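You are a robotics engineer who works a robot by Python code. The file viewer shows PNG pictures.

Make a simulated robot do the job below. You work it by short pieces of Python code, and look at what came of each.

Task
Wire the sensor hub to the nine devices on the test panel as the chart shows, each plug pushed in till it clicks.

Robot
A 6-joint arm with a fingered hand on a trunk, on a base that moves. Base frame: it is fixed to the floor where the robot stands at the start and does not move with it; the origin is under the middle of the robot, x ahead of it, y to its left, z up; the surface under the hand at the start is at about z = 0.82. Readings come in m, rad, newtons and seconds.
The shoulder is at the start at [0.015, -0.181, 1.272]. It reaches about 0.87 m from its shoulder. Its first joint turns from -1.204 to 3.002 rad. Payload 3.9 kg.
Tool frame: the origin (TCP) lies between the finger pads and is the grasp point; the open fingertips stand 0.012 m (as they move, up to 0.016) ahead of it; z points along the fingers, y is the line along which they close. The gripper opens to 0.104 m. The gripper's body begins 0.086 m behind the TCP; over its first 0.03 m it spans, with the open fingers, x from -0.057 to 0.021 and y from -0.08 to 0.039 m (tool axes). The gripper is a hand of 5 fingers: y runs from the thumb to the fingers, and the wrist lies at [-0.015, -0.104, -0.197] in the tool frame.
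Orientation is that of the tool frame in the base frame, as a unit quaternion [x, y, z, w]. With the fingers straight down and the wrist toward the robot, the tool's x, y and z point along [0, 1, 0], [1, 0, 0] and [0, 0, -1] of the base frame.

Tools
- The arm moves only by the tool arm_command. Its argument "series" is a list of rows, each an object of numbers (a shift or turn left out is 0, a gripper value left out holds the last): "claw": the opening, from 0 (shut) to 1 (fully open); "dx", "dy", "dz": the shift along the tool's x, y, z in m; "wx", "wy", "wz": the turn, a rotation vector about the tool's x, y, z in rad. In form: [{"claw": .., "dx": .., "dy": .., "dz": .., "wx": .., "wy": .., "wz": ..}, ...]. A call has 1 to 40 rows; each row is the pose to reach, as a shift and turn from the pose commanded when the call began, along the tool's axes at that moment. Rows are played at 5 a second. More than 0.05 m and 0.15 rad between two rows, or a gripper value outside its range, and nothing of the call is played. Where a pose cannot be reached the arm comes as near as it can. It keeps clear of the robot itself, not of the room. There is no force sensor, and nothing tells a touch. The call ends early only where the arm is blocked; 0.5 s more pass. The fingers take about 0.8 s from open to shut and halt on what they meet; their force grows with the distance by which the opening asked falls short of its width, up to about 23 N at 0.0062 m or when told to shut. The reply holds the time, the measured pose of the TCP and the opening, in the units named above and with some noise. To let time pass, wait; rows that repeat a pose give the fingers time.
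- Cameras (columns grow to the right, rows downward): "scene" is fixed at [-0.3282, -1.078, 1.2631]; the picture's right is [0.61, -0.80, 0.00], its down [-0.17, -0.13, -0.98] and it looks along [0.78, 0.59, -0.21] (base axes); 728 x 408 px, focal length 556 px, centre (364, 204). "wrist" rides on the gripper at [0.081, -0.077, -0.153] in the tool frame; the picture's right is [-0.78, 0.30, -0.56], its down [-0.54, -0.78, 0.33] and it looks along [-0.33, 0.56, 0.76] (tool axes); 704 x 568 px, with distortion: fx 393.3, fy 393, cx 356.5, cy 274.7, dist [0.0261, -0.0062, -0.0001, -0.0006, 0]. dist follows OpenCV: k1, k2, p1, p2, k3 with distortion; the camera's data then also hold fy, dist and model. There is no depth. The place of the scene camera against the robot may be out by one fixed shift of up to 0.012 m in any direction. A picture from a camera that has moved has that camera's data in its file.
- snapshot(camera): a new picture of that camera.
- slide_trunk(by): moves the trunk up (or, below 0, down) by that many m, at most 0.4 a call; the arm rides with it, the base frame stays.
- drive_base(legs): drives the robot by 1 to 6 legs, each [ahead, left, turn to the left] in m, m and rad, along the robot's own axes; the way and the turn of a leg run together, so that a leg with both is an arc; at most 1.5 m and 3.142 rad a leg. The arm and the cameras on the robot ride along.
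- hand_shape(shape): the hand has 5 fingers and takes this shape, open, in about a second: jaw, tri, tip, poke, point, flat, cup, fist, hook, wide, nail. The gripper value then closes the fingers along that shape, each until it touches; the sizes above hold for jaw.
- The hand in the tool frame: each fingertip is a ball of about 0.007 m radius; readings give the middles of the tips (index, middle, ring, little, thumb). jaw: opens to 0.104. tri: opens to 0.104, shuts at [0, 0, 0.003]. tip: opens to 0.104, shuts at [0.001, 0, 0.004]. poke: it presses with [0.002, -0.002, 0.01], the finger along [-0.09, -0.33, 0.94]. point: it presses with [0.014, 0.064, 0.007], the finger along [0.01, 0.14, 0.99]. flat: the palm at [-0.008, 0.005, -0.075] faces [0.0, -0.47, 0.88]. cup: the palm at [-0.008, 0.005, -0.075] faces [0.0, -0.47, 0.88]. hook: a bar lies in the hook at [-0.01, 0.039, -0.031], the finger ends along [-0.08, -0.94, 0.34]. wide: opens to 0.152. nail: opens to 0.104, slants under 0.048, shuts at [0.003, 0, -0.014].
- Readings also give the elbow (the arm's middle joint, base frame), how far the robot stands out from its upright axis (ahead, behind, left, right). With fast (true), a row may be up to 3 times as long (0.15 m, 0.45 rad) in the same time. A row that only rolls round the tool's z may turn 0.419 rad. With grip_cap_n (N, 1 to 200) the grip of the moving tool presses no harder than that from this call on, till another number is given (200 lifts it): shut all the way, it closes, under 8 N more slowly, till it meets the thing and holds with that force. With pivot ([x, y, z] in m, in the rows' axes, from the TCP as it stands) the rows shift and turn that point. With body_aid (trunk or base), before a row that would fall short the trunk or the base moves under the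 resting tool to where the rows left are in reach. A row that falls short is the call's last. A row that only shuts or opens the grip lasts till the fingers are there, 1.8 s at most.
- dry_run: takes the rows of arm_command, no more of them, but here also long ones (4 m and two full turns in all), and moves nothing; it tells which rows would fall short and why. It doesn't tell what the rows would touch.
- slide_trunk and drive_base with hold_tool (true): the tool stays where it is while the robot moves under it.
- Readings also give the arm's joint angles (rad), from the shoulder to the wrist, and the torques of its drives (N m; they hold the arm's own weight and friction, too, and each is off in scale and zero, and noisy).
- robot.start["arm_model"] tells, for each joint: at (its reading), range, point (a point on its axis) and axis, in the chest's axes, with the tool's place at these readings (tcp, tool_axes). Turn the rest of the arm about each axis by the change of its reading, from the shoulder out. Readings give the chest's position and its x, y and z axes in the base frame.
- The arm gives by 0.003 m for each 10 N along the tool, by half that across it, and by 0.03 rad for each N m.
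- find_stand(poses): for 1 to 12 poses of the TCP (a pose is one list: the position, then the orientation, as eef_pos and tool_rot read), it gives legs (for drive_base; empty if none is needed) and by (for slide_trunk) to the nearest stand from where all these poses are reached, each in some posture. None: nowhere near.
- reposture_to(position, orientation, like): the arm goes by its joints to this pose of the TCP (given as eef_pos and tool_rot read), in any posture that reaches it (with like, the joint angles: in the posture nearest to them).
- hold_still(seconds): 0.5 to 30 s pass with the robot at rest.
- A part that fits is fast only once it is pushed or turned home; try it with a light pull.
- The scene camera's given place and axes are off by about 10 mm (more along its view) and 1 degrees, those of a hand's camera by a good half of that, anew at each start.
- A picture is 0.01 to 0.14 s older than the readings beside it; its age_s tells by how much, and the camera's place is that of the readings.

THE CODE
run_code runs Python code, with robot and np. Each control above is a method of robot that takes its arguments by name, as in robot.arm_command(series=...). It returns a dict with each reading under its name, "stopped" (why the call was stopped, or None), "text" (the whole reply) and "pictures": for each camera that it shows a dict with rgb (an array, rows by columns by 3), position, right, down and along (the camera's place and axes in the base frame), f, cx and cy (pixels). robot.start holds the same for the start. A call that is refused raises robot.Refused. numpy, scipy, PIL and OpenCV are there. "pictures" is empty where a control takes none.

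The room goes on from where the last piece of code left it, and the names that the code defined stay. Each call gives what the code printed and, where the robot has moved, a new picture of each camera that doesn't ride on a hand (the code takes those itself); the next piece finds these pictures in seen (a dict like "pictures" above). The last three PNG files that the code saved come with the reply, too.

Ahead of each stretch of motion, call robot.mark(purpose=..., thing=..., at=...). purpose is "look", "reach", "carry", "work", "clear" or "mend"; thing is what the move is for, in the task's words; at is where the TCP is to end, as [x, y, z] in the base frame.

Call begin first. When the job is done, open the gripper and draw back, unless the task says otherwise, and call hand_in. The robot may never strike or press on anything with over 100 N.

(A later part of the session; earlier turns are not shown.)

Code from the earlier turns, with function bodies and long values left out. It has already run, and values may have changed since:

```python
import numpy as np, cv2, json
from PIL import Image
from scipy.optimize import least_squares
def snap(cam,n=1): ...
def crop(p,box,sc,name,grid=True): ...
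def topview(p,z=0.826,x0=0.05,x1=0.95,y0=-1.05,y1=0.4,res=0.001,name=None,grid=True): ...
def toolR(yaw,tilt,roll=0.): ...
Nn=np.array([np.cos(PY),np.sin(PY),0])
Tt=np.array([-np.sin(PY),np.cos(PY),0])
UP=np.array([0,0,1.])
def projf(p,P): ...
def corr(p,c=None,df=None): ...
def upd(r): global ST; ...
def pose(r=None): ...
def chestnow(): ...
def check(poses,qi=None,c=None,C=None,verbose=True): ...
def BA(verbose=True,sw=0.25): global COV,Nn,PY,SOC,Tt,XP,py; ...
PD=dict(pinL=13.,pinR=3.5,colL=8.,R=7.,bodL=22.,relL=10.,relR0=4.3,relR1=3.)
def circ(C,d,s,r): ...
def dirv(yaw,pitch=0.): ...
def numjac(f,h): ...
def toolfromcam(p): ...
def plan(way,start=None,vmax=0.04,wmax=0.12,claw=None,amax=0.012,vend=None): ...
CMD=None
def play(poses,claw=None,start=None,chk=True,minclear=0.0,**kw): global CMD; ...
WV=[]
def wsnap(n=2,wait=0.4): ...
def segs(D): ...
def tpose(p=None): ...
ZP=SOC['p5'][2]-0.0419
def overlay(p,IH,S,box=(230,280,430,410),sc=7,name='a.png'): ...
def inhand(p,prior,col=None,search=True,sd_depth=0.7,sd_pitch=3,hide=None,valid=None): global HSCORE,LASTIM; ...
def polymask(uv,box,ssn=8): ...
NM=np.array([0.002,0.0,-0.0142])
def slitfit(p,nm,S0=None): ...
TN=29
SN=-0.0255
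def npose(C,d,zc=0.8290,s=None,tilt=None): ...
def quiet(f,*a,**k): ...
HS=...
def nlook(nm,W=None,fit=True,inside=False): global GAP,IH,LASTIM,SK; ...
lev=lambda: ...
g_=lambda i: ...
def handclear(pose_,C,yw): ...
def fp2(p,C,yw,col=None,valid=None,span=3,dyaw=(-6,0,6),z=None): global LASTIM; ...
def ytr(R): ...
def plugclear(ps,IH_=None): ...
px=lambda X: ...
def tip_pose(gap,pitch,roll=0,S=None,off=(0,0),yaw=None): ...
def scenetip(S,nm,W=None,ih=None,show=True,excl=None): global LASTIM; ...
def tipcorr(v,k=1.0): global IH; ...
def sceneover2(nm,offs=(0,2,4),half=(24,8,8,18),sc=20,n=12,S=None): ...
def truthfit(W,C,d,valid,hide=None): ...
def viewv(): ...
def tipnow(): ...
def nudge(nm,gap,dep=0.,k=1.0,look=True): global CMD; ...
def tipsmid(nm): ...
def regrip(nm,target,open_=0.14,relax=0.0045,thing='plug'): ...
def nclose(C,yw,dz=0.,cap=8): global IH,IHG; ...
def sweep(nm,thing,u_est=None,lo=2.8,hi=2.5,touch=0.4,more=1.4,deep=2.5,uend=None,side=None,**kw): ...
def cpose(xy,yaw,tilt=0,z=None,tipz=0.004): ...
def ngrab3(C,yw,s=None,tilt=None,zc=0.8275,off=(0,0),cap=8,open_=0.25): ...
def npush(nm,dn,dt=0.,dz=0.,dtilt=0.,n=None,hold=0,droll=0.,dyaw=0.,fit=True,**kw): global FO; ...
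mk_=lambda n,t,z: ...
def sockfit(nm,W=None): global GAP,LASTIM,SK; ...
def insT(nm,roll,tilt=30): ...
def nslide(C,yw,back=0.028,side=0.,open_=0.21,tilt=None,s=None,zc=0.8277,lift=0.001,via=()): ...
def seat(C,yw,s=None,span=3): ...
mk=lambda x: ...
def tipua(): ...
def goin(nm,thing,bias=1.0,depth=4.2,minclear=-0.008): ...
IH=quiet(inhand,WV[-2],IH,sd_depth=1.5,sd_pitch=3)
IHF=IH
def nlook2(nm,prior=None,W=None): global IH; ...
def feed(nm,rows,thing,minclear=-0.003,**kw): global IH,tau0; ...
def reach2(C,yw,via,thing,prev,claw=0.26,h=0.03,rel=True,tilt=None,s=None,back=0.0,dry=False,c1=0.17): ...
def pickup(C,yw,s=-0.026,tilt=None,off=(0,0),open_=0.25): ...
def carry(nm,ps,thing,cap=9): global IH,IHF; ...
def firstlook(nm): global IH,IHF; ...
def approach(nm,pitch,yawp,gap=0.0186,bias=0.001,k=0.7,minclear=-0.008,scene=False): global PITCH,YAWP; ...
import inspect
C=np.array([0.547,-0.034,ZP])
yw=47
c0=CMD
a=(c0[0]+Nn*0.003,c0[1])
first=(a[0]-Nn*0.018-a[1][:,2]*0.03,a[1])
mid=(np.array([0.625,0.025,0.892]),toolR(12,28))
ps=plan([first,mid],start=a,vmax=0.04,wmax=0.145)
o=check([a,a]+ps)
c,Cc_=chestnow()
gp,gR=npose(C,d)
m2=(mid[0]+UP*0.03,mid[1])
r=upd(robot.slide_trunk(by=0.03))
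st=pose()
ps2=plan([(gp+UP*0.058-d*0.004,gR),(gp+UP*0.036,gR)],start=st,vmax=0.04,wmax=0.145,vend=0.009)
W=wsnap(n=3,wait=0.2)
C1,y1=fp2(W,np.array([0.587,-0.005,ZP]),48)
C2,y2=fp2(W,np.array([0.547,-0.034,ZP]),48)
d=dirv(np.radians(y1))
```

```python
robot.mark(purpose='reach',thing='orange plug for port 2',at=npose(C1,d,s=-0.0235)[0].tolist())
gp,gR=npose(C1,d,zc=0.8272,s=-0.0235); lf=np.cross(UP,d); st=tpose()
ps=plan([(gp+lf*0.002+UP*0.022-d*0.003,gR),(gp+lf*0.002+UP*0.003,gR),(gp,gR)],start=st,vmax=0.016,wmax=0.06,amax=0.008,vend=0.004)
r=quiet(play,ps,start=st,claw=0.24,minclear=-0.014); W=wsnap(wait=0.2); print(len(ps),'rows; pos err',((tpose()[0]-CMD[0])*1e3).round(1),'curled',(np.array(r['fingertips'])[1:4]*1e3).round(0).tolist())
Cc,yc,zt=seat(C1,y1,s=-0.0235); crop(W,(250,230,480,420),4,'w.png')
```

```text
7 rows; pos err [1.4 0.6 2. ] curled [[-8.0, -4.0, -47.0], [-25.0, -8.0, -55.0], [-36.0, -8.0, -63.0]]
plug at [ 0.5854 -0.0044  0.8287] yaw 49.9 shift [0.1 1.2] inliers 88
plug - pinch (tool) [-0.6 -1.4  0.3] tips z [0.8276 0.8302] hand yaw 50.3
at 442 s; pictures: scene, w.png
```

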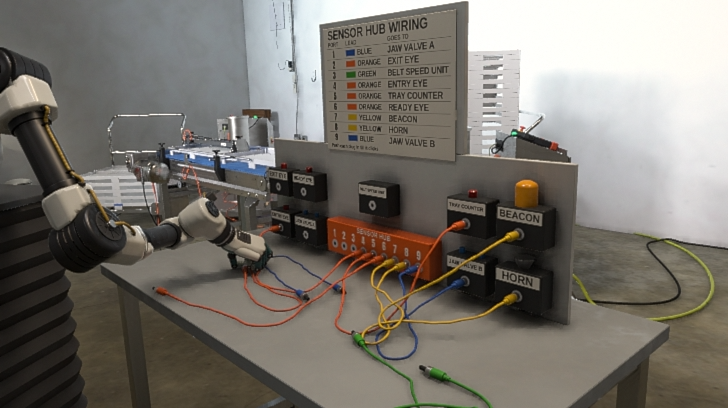

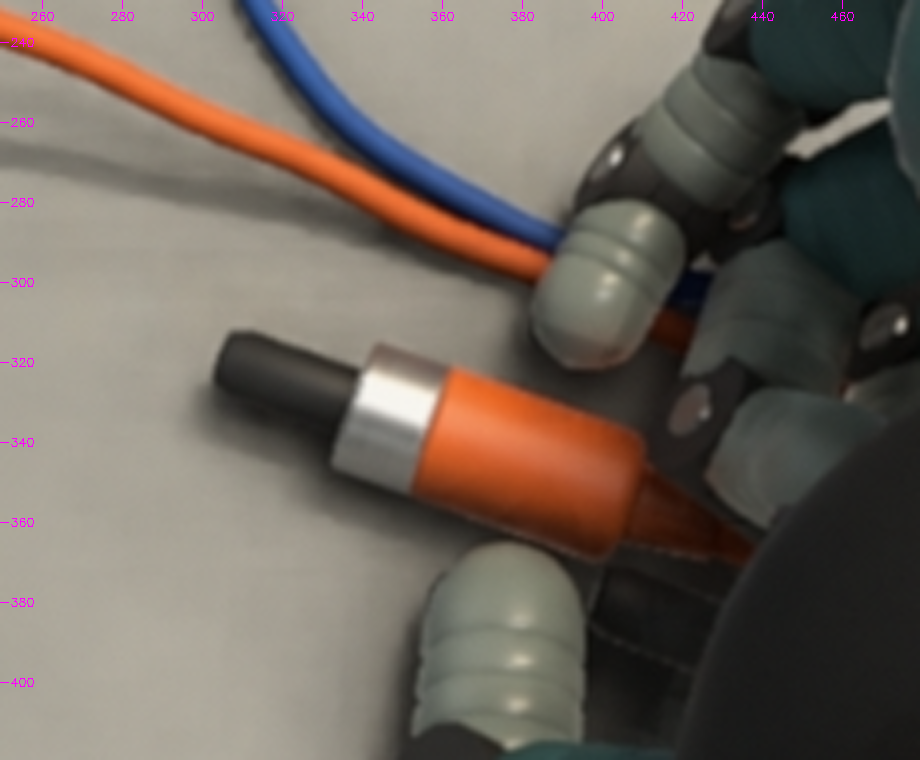

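```python
W=nclose(Cc,yc,dz=-0.001); overlay(W,IH,SOC['p7'],box=(265,280,435,390),sc=5,name='a.png')
nm='p2'; SK=SOC[nm].copy(); ROLL=0; PITCH=0; YAWP=0; pre=tip_pose(0.030,PITCH,ROLL); print(pre[0],ytr(pre[1]))
c0=CMD; up1=(c0[0]+UP*0.03,c0[1])
ps=plan([up1,(np.array([0.60,-0.12,0.875]),toolR(18,28)),(pre[0]-Nn*0.025+UP*0.002,pre[1]),pre],start=c0,vmax=0.035,wmax=0.12,amax=0.008,vend=0.007); print(len(ps)); check(ps); print(plugclear(ps))
```

```text
tcp off [1.7 0.4 2.8]
t 443.6 plug z 0.8300 tips above plug -1.7 0.3 tips s -21.7 y plug -1.1 tips 10.9 -14.3 level at tilt 28.8 yaw 0.9 reading 10.5
score 49
[ 0.6665 -0.2106  0.8561] [-11.293   28.7906   0.    ]
15
{'err': 0.0001, 'margin': 0.61, 'sv': 0.092, 'jump': 0.11, 'clear': (-0.002, 'table', 4, 0), 'q': array([ 0.26,  0.6 ,  0.  ,  1.14, -0.21, -1.34,  2.23])}
(0.013, 'hub', 0, 14)
at 444 s; pictures: scene, a.png
```

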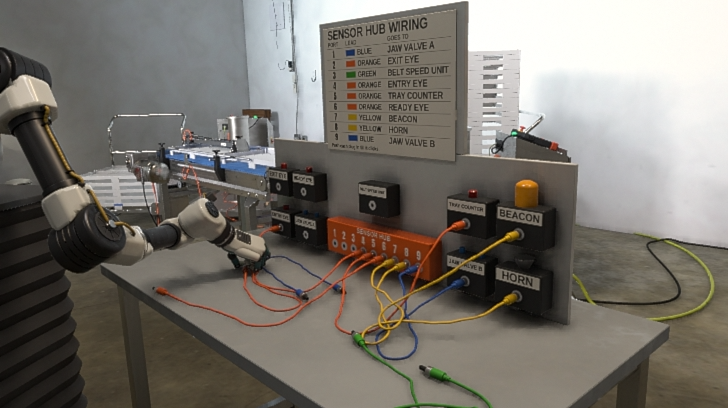

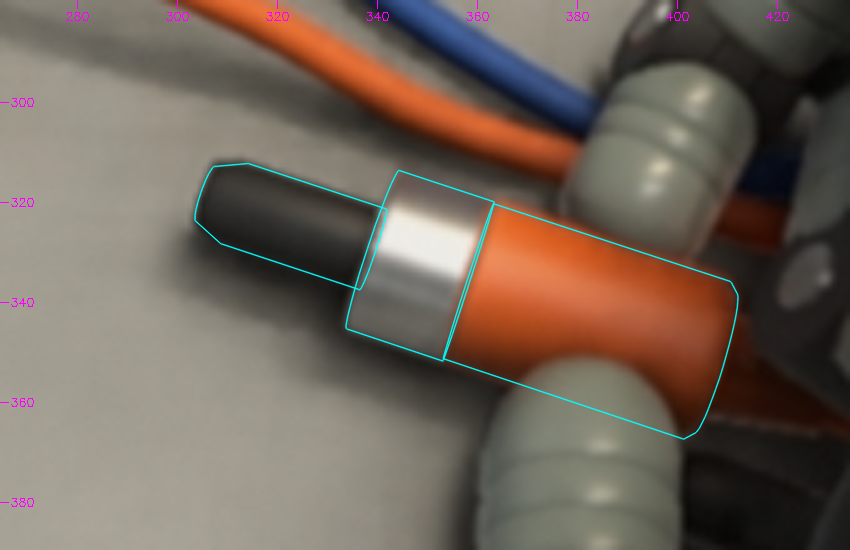

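```python
W=carry('p2',ps,'orange plug to port 2')
```

```text
t 447.5 pos [ 0.6655 -0.2093  0.8559] err mm [-1.   1.3 -0.2] mrad [4. 5. 8.] gap 0.0085
t 447.5 plug z 0.8678 tips above plug 0.3 0.2 tips s -22.7 y plug -0.5 tips 10.9 -12.3 level at tilt 25.5 yaw 4.7 reading 8.5
rings ['p1', 'p2', 'p3'] score 66 socket - model [-2.2  0.3  0.4]
collar (n,t,z) mm [-27.56   2.94  -1.91] tip [-11.62   4.1   -1.09] yaw,pitch deg [4.16 2.93]
-6 [ 0.7  0.  -1.6 -0.1] level tilt 19.9 yaw 7.1 score 55.9 {0: -0.24, 1: 0.23, 2: -0.34, 3: 0.08, 4: 0.34, 5: -0.05, 6: 0.82, 7: -0.1, 8: 1.84, 10: 0.04, 12: 0.34, 14: -0.25}
-3 [ 0.2  0.1  0.1 -0.1] level tilt 22.7 yaw 5.8 score 61.7 {0: -0.02, 1: 0.06, 2: -0.09, 3: -0.18, 4: 0.63, 5: -0.23, 6: 1.06, 7: -0.0, 8: -0.56, 10: 0.15, 12: 0.32, 14: -0.16}
0 [-0. -0. -0.  0.] level tilt 25.5 yaw 4.7 score 65.8 {0: 0.05, 1: -0.02, 2: -0.04, 3: -0.31, 4: 0.54, 5: -0.42, 6: 0.54, 7: -0.04, 8: -0.04, 10: -0.09, 12: -0.07, 14: 0.14}
3 [-0.1 -0.1 -1.3  0.1] level tilt 28.3 yaw 3.5 score 61.9 {0: 0.13, 1: -0.03, 2: -0.08, 3: -0.33, 4: 0.47, 5: -0.41, 7: -0.01, 8: 0.28, 10: -0.17, 12: -0.27, 14: 0.76}
6 [-0.3 -0.2 -5.2  0.3] level tilt 31.1 yaw 2.4 score 58.3 {0: 0.06, 1: 0.12, 2: -0.5, 3: -0.11, 4: -0.04, 5: -0.22, 7: 0.13, 8: 0.31, 10: -0.29, 12: 0.03}
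at 448 s; pictures: scene, a.png, w.png
```

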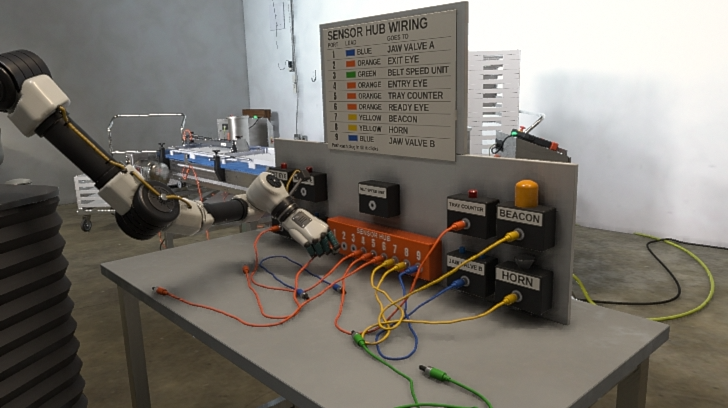

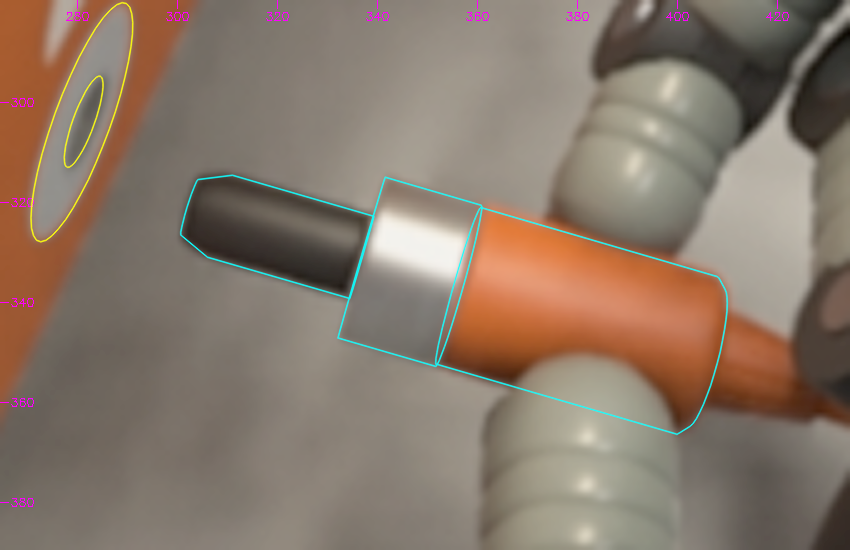

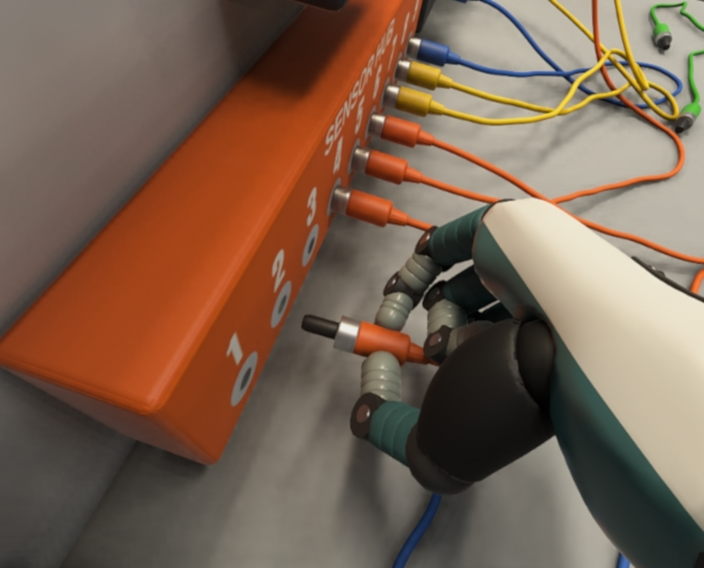

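```python
approach('p2',1.0,0.5)
```

```text
pose err [ 0.9 -0.9 -0.1] hand [-14.6  26.7  -0.2]
t 449.3 plug z 0.8710 tips above plug 0.3 0.3 tips s -22.6 y plug -0.6 tips 10.9 -12.3 level at tilt 25.4 yaw 4.6 reading 8.5
rings ['p1', 'p2', 'p3'] score 61 socket - model [-0.5 -1.3  0.7]
collar (n,t,z) mm [-19.45   1.05   0.2 ] tip [-3.45  1.18  0.53] yaw,pitch deg [0.47 1.17]
tip n -3.5 u 1.0 a 0.8; grip u 0.1 a 0.9 u [0.43 0.9 ]
at 450 s; pictures: scene, a.png
```

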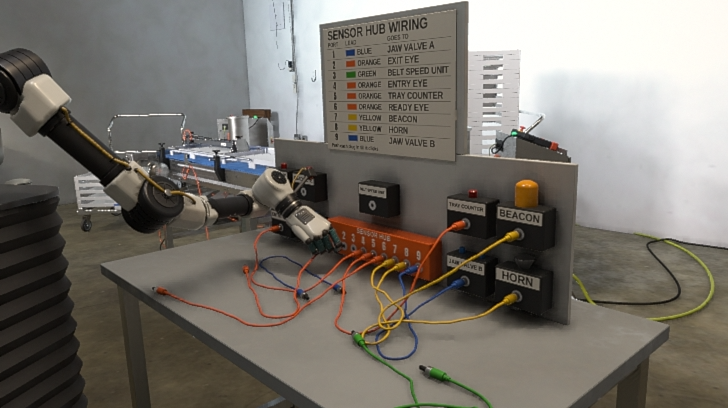

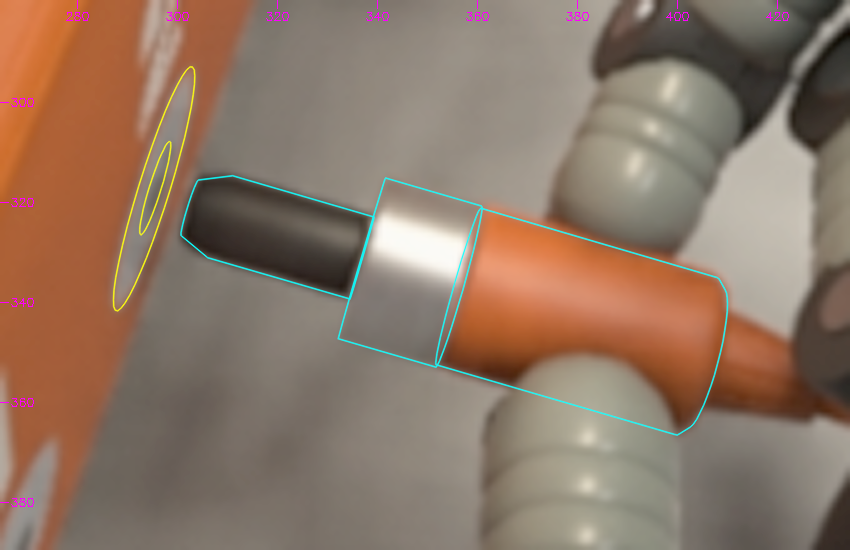

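```python
_=goin('p2','orange plug into port 2',bias=1.0)
```

```text
tip n -3.5 u 1.0 a 0.8; grip u 0.1 a 0.9 u [0.43 0.9 ]
force [6.5 0.6 0.7] pose err [-2.5 -0.7  0.3] clear (0.024, 'plug p4', 10, 0)
t 450.9 plug z 0.8719 tips above plug 0.3 0.9 tips s -22.0 y plug -0.3 tips 11.2 -12.3 level at tilt 23.8 yaw 6.6 reading 8.5
rings ['p1'] score 55 socket - model [-0.9 -0.2 -0. ]
collar (n,t,z) mm [-15.82  -0.64   2.52] tip [0.15 0.06 3.28] yaw,pitch deg [2.5  2.73]
tip n 0.1 u 3.0 a -1.4; grip u 0.4 a -2.1 u [0.43 0.9 ]
at 451 s; pictures: scene, a.png
```

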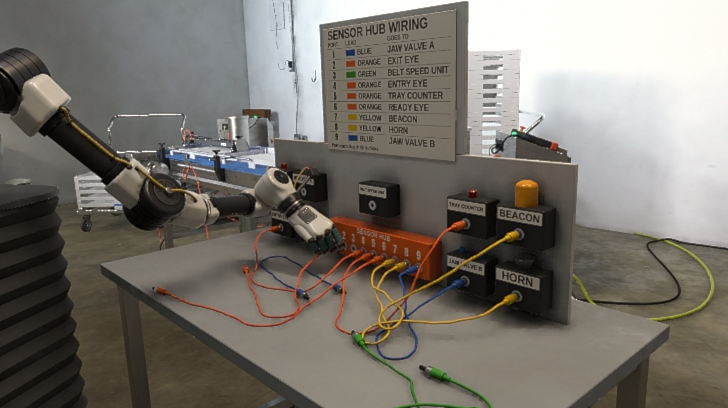

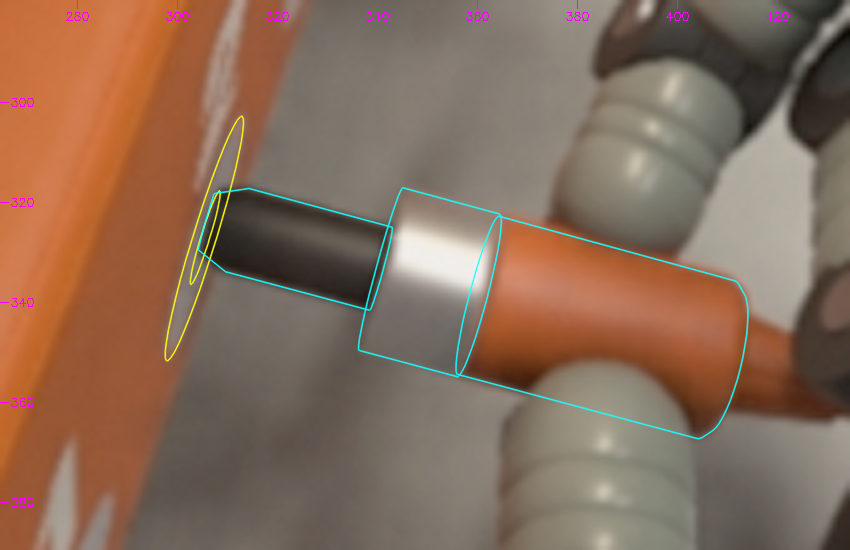

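```python
Image.fromarray(sceneover2('p2',offs=(-3,0,3))).save('s.png')
W=wsnap(n=6,wait=0); im=crop(W,(285,295,345,360),14,None); Image.fromarray((255*(im/255.)**0.6).astype(np.uint8)).save('a.png')
```

```text
at 451 s; pictures: s.png, a.png
```

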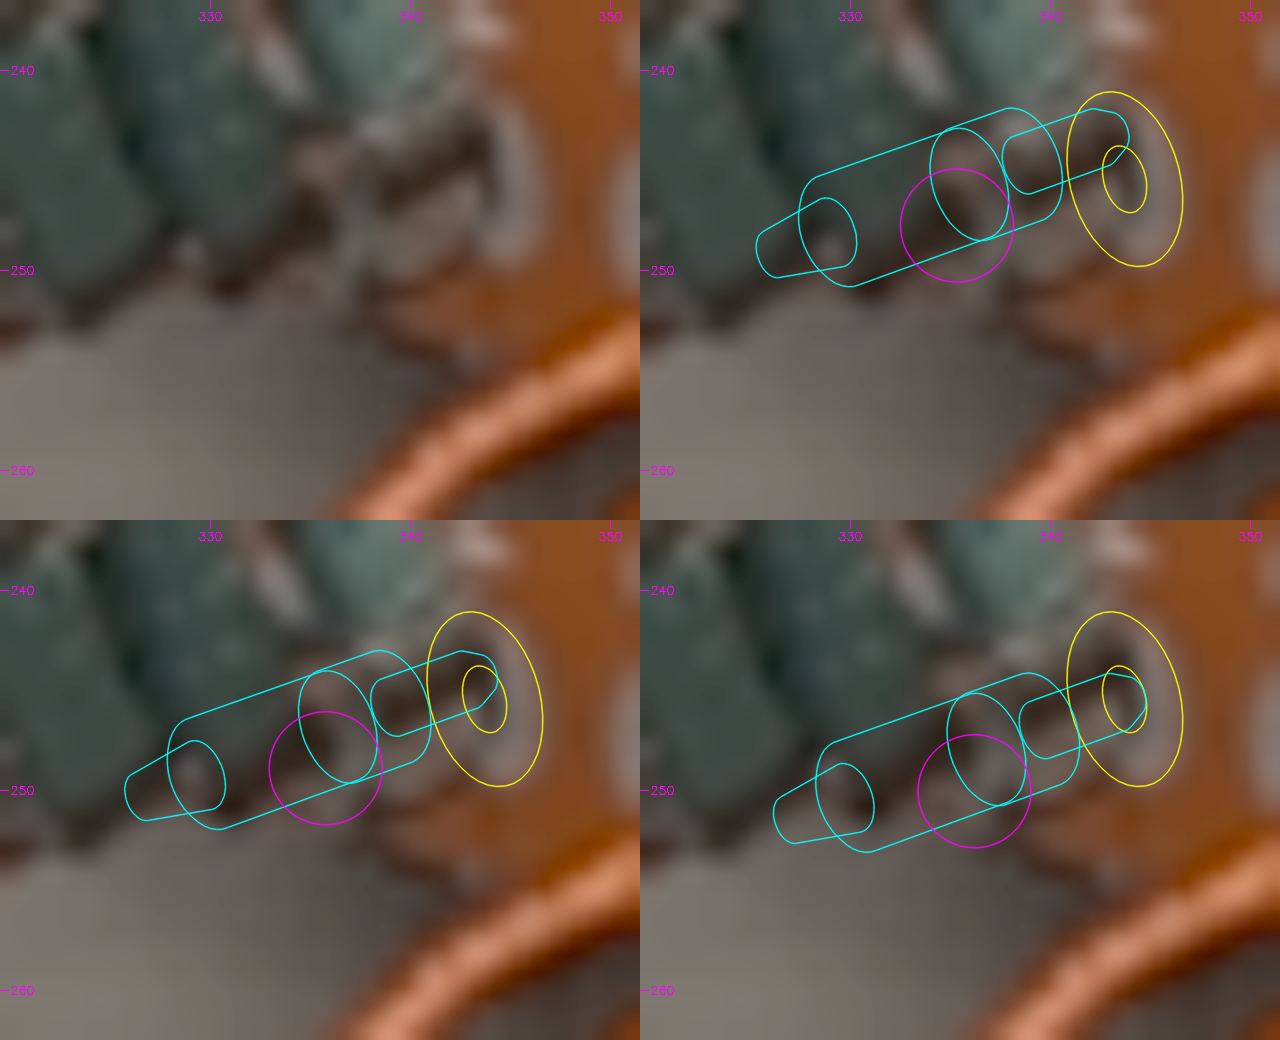

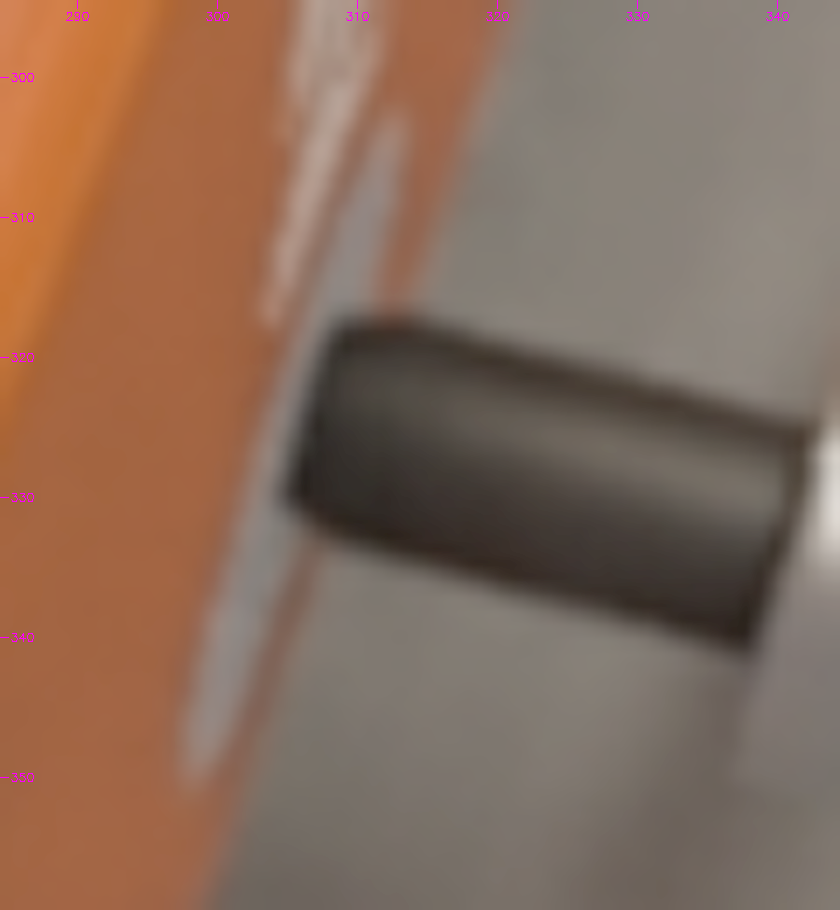

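```python
S=snap('scene',12); dv,sd=scenetip(S,'p2')
B=np.array([Nn,Tt,UP]); t,G_,u,a_=tipua(); e=-u*2.6+a_*1.2
robot.mark(purpose='mend',thing='orange plug at port 2',at=(tpose()[0]-Nn*0.003).tolist())
st=CMD; P,R=tpose(); p1_=(P-Nn*0.002,st[1]); p2_=(P-Nn*0.0028+B.T@np.r_[0,e]*1e-3,st[1])
quiet(play,[p1_,p2_,p2_],start=st,minclear=-0.008); W=wsnap(n=4,wait=0.2); print('pose err',(B@(tpose()[0]-CMD[0])*1e3).round(1))
IH=quiet(inhand,W,IHF,sd_depth=0.5,sd_pitch=2,hide=lambda P_,T,I:(I//2!=4)); nlook('p2',fit=False); Image.fromarray(LASTIM).save('a.png'); tipua()
S=snap('scene',12); dv,sd=scenetip(S,'p2'); Image.fromarray(sceneover2('p2',offs=(-2,0,2),S=S)).save('s.png')
```

```text
scene: ring px [-0.08 -0.58] pin farther from hand cam by -0.89 +- 0.61 mm, blur 0.39 rms 8.7 -> tip (n,t,z) [0.09 0.44 4.08]
tip n 0.1 u 3.0 a -1.4; grip u 0.4 a -2.1 u [0.43 0.9 ]
pose err [0.8 0.1 0.7]
t 451.8 plug z 0.8697 tips above plug 0.4 1.3 tips s -23.0 y plug -0.6 tips 11.2 -12.7 level at tilt 23.9 yaw 5.6 reading 8.4
rings ['p1'] score 52 socket - model [-1.4 -0.5  0.1]
collar (n,t,z) mm [-15.83  -0.51   0.19] tip [ 0.15 -0.09  0.92] yaw,pitch deg [1.52 2.6 ]
tip n 0.2 u 0.8 a -0.5; grip u -1.4 a -0.7 u [0.43 0.9 ]
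scene: ring px [-0.3  -0.15] pin farther from hand cam by -2.50 +- 0.48 mm, blur 0.31 rms 8.5 -> tip (n,t,z) [0.02 0.98 3.17]
at 452 s; pictures: scene, a.png, s.png
```

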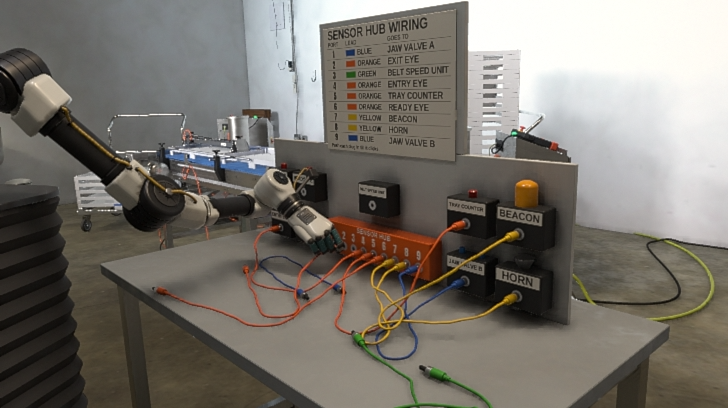

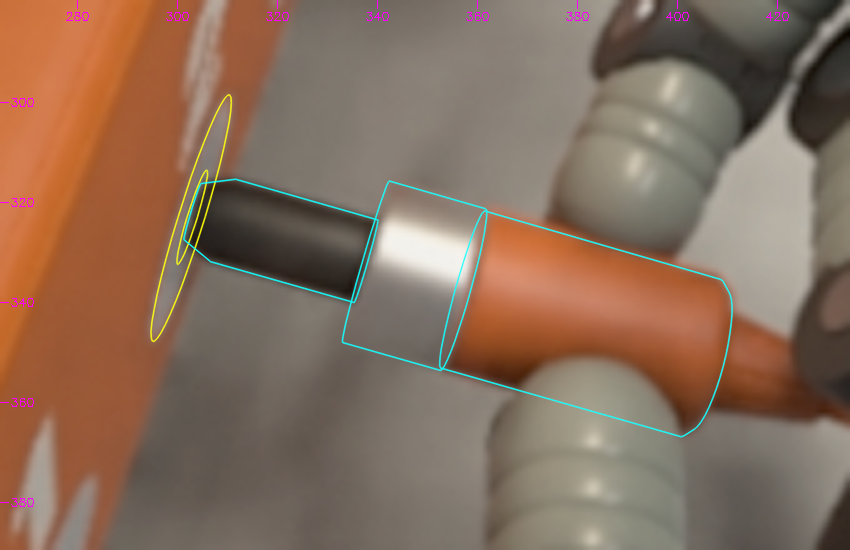

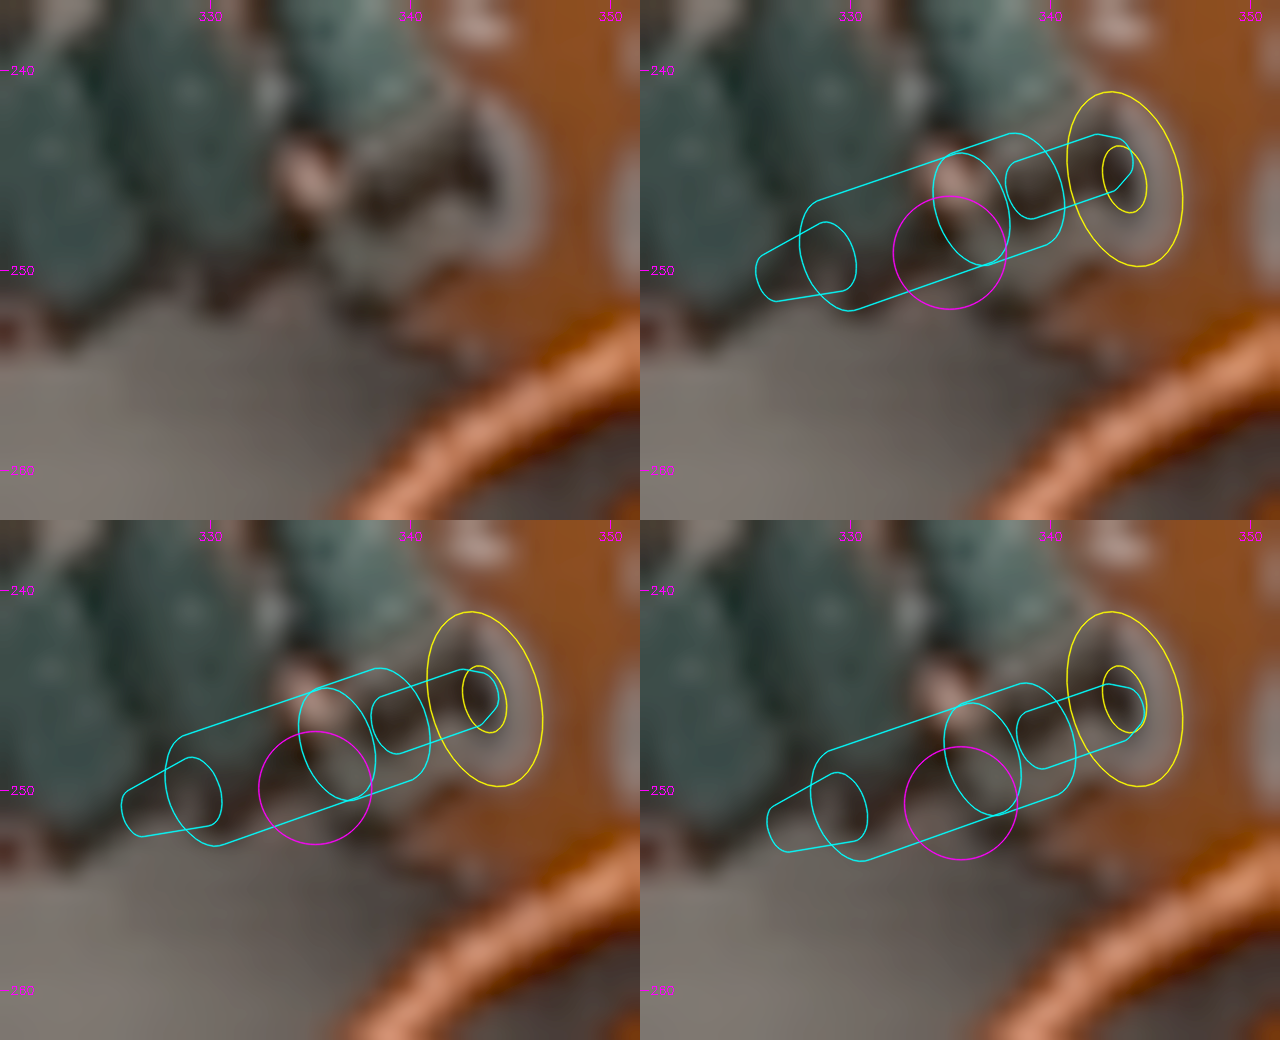

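```python
t,G_,u,a_=tipua(); e=-u*1.6+a_*0.5
st=CMD; p1_=(st[0]-Nn*0.0018,st[1]); p2_=(st[0]-Nn*0.0018+B.T@np.r_[0,e]*1e-3,st[1])
quiet(play,[p1_,p2_],start=st,minclear=-0.008); W=wsnap(n=4,wait=0.3); print('pose err',(B@(tpose()[0]-CMD[0])*1e3).round(1))
IH=quiet(inhand,W,IH,sd_depth=0.5,sd_pitch=3,hide=lambda P_,T,I:(I//2!=4)); nlook('p2',fit=False); Image.fromarray(LASTIM).save('a.png'); tipua()
S=snap('scene',12); dv,sd=scenetip(S,'p2'); Image.fromarray(sceneover2('p2',offs=(-2,0,2),S=S)).save('s.png')
```

```text
tip n 0.2 u 0.8 a -0.5; grip u -1.4 a -0.7 u [0.43 0.9 ]
pose err [ 1.   0.3 -0.3]
t 452.5 plug z 0.8670 tips above plug -0.0 1.3 tips s -22.5 y plug -0.9 tips 12.1 -12.7 level at tilt 25.6 yaw 2.9 reading 8.4
rings ['p1', 'p2', 'p3'] score 55 socket - model [-0.9 -0.3 -0.2]
collar (n,t,z) mm [-18.    -1.58  -2.94] tip [-2.01 -1.9  -2.64] yaw,pitch deg [-1.15  1.08]
tip n -2.0 u -3.2 a -0.6; grip u -3.6 a 0.5 u [0.43 0.9 ]
scene: ring px [-0.17 -0.18] pin farther from hand cam by -0.32 +- 0.38 mm, blur 1.21 rms 8.4 -> tip (n,t,z) [-2.01 -1.76 -2.35]
at 453 s; pictures: scene, a.png, s.png
```

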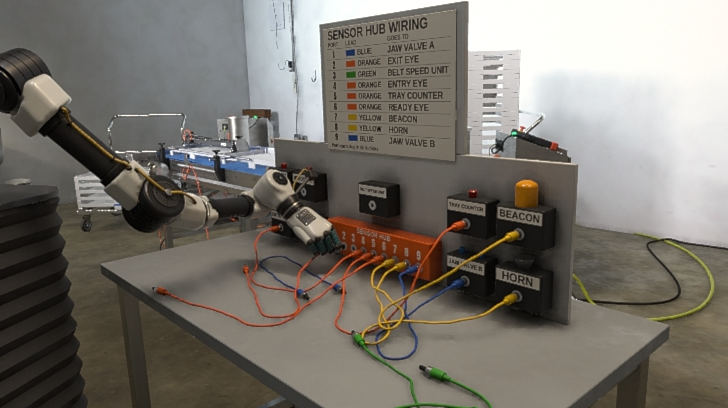

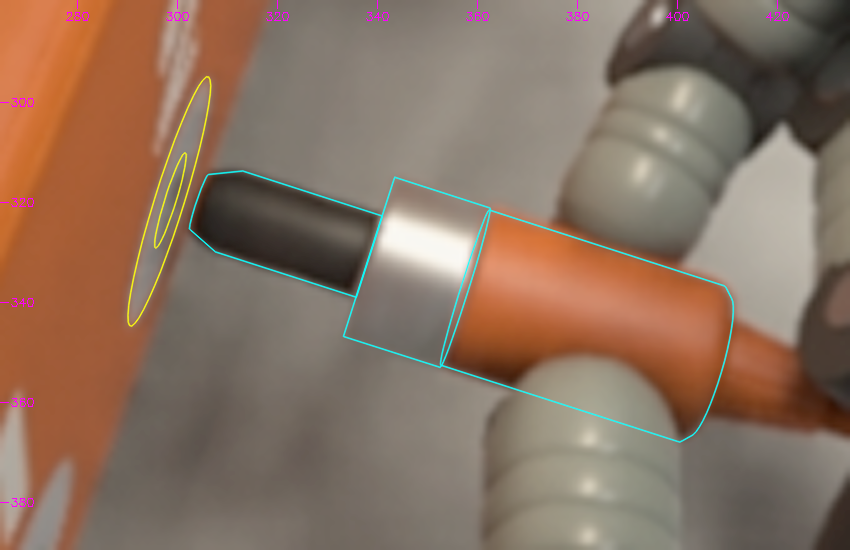

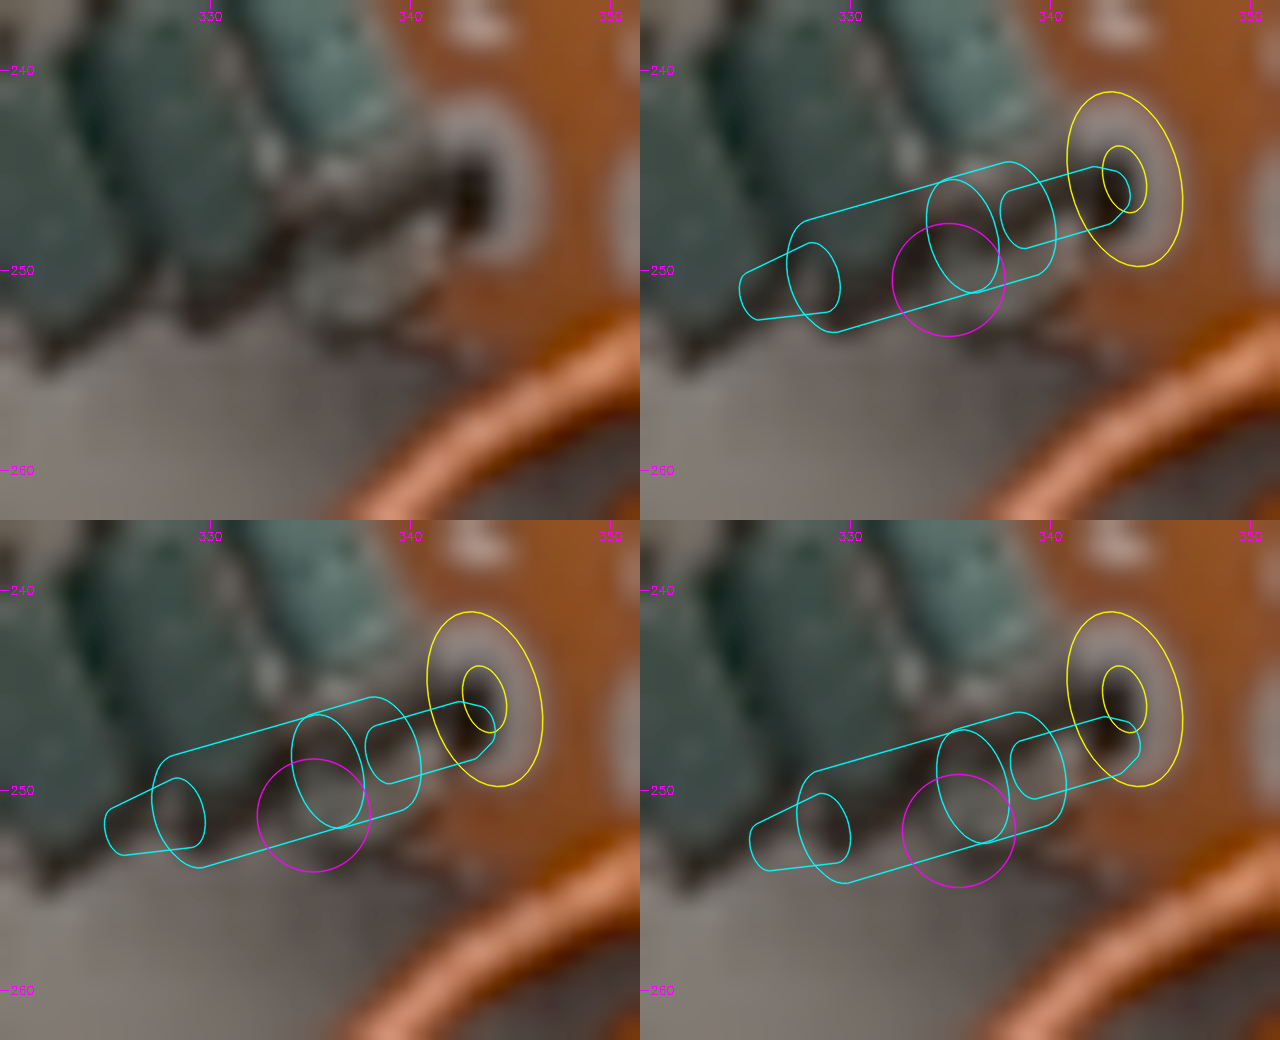

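```python
IHF=IH
_=goin('p2','orange plug into port 2',bias=-0.8)
```

```text
tip n -2.0 u -3.2 a -0.6; grip u -3.6 a 0.5 u [0.43 0.9 ]
force [ 5.  -0.7 -0.3] pose err [-2.6 -0.3  0.6] clear (0.024, 'boot p4', 10, 0)
t 454.1 plug z 0.8699 tips above plug -0.3 1.3 tips s -21.9 y plug -0.8 tips 10.4 -12.7 level at tilt 27.0 yaw 3.2 reading 8.2
rings ['p1'] score 50 socket - model [-0.9 -0.2 -0. ]
collar (n,t,z) mm [-15.47  -0.64  -0.79] tip [ 0.53 -0.9  -0.89] yaw,pitch deg [-0.94 -0.35]
tip n 0.5 u -1.2 a -0.4; grip u -0.7 a 0.1 u [0.43 0.9 ]
at 454 s; pictures: scene, a.png
```

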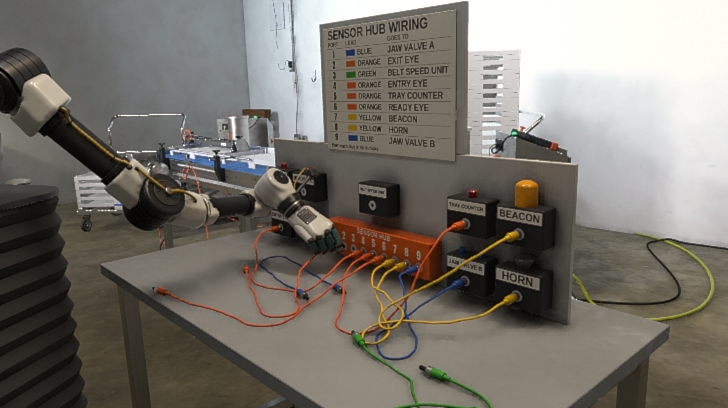

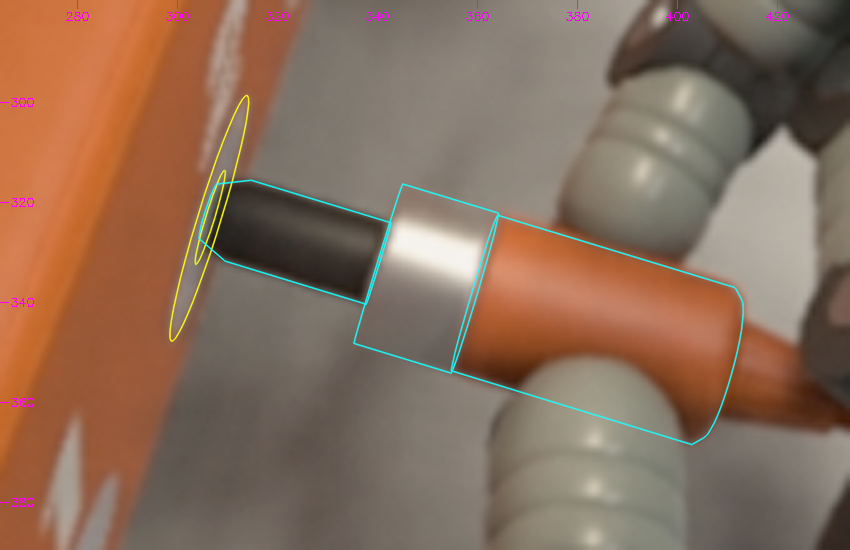

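```python
W=wsnap(n=8,wait=0); im=crop(W,(285,295,345,360),14,None); Image.fromarray((255*(im/255.)**0.6).astype(np.uint8)).save('a.png')
S=snap('scene',20); dv,sd=scenetip(S,'p2'); Image.fromarray(LASTIM).save('t.png'); Image.fromarray(sceneover2('p2',offs=(-2,0,2),S=S,half=(14,7,7,7),sc=32)).save('s.png')
print(PD, segs(PD)[0])
```

```text
scene: ring px [-0.33 -0.19] pin farther from hand cam by -0.35 +- 0.40 mm, blur 1.62 rms 8.4 -> tip (n,t,z) [ 0.53 -0.75 -0.57]
{'pinL': 15.896, 'pinR': 3.75543, 'colL': 8.941500000000001, 'R': 7.153200000000001, 'bodL': 22.8505, 'relL': 9.935, 'relR0': 4.4, 'relR1': 3.0, 'colR': 7.3519000000000005} ('pin', [(15.896, 2.5554300000000003), (13.096, 3.75543), (0, 3.75543)])
at 454 s; pictures: a.png, t.png, s.png
```

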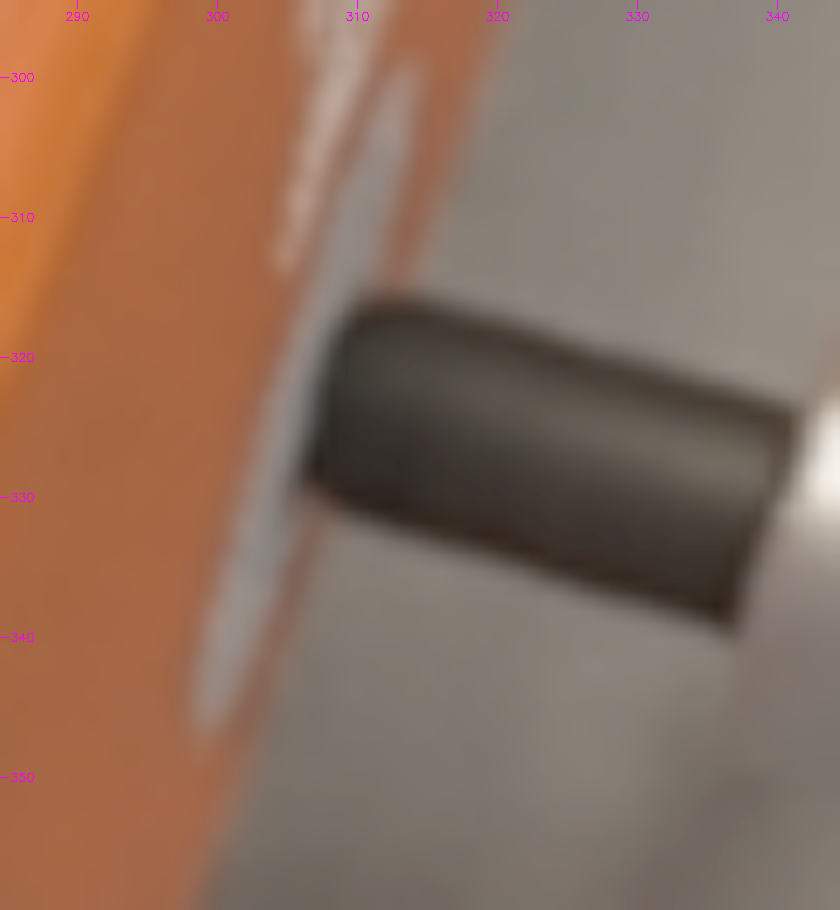

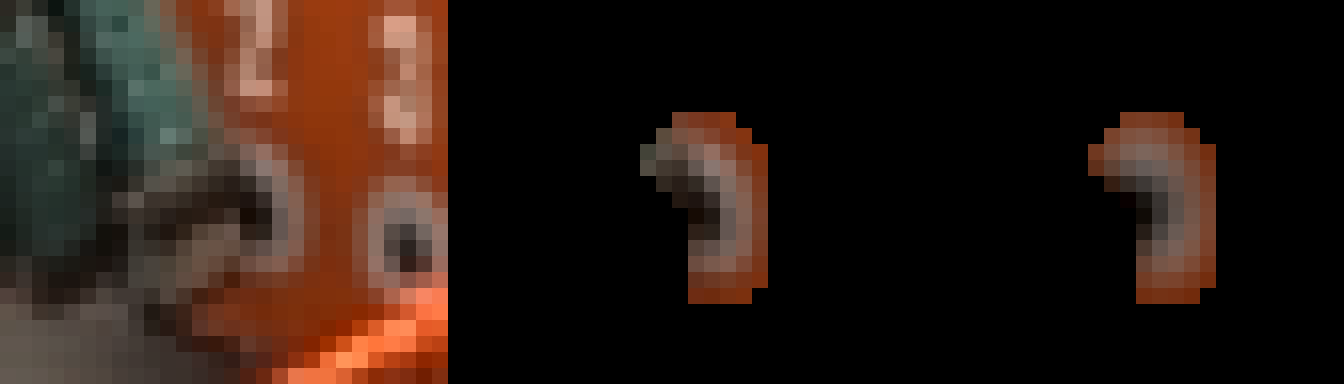

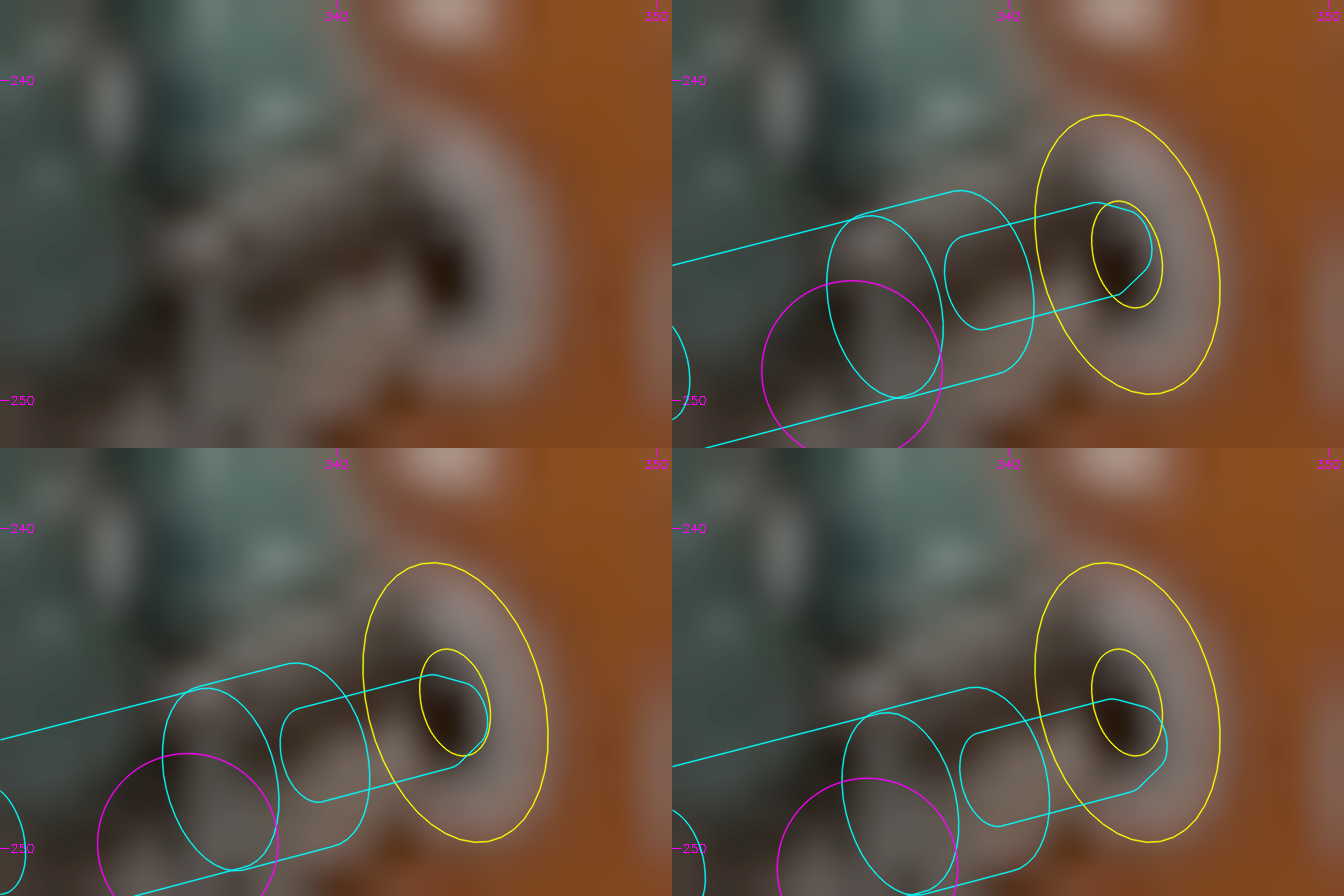

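```python
def tipfit(W,nm,ih,S0,contact=True,rt=2.555,gam=1.0,ufix=None):
    """ring and pin tip in one small render fit; in contact n=0 gives u, free: n for the given u"""
    q=corr(W); P,R=toolfromcam(W); d=R@ih[1]; v=S0-q['position']; v-=Nn*(v@Nn); v/=np.linalg.norm(v); u=-v; a=np.cross(Nn,v); a*=np.sign(a@Tt)
    uv=projf(q,circ(S0,Nn,0,14)); box=np.r_[np.floor(uv.min(0))-4,np.ceil(uv.max(0))+10].astype(int); im=(q['rgb'][box[1]:box[3],box[0]:box[2]].astype(float)/255)**gam*255; sh=(box[2]-box[0],box[3]-box[1])
    t0=P+R@(ih[0]+ih[1]*0.0159)-S0; pm=lambda X:polymask(projf(q,X),box)
    def lay(x):
        S_=S0+a*x[0]*1e-3+Nn*x[1]*1e-3; T=S_+a*x[2]*1e-3+(u*x[3]*1e-3 if contact else u*ufix*1e-3+Nn*x[3]*1e-3)
        o=pm(circ(S_,Nn,0,11.25)); h=pm(circ(S_,Nn,0,4.3)); p=pm(np.concatenate([circ(T,d,0,rt),circ(T,d,-2.8,3.755),circ(T,d,-14,3.755)]))
        dn=lambda m:cv2.resize(cv2.GaussianBlur(m,(0,0),8*abs(x[4])),sh,interpolation=cv2.INTER_AREA)
        return np.stack([dn(l) for l in [(1-o)*(1-p),(o-h)*(1-p),h*(1-p),p]],-1)
    w=polymask(projf(q,np.concatenate([circ(S0+a*k,Nn,0,11.25) for k in (-0.003,0.003)]+[circ(S0-Nn*0.0007,Nn,0,11.25),circ(S0+Nn*0.0007,Nn,0,11.25)])),box,ssn=1)>0
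    if not contact: w|=polymask(projf(q,np.concatenate([circ(S0+t0,d,1.2,4.5),circ(S0+t0,d,-1.5,4.5)])),box,ssn=1)>0
    def f(x):
        A=lay(x)[w]; A2=np.r_[A,[[0,0,1.,-1]]]; co=np.linalg.lstsq(A2,np.r_[im[w],[[15,15,15]]],rcond=None)[0]; return (A@co-im[w]).ravel()
    so=min([least_squares(f,[0,0,t0@a*1e3,k if contact else t0@Nn*1e3,0.6],jac=numjac(f,np.array([.15,.06,.15,.3 if contact else .06,.08])),loss='soft_l1',f_scale=4,max_nfev=20) for k in ((-2,2) if contact else (0,))],key=lambda s:s.cost); x=so.x
    print('ring shift a %.2f n %.2f | tip a %.2f %s %.2f blur %.2f rms %.1f'%(x[0],x[1],x[2],'u' if contact else 'n',x[3],x[4],np.sqrt(np.mean(so.fun**2))),'graze %.1f'%np.degrees(np.arcsin((S0-q['position'])@Nn/np.linalg.norm(S0-q['position']))))
    A=lay(x); co=np.linalg.lstsq(A[w],im[w],rcond=None)[0]; up=lambda z:cv2.resize(np.clip(z*1.5,0,255).astype(np.uint8),None,fx=10,fy=10,interpolation=cv2.INTER_NEAREST)
    return x,np.hstack([up(im*w[...,None]),up((A@co)*w[...,None])])
ims=[]
for k in (207,211):
    ih=quiet(inhand,WV[k],IH,sd_depth=0.3,sd_pitch=1.5,hide=lambda P_,T,I:(I//2!=4))
    S0=slitfit(WV[k],'p2',SK)
    for gam in (1.0,2.2): x,im=tipfit(WV[k],'p2',ih,S0,gam=gam); ims.append(im) if gam==1 else 0
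h=min(i.shape[0] for i in ims); Image.fromarray(np.hstack([i[:h] for i in ims])).save('a.png')
```

```text
ring seen - model: along -1.09, normal -0.47 mm, rms 18.7 (n,t,z) [-0.47 -0.99  0.46]
ring shift a 0.76 n 0.44 | tip a -0.99 u 2.73 blur 0.74 rms 8.1 graze 5.1
ring shift a 0.77 n 0.44 | tip a -1.03 u 4.28 blur 0.76 rms 4.5 graze 5.1
ring seen - model: along -0.00, normal -0.03 mm, rms 19.1 (n,t,z) [-0.03 -0.    0.  ]
ring shift a -0.06 n 0.02 | tip a 0.00 u -3.91 blur 0.80 rms 9.7 graze 5.2
ring shift a -0.05 n -0.03 | tip a -0.08 u -1.30 blur 0.88 rms 5.3 graze 5.2
at 454 s; pictures: a.png
```

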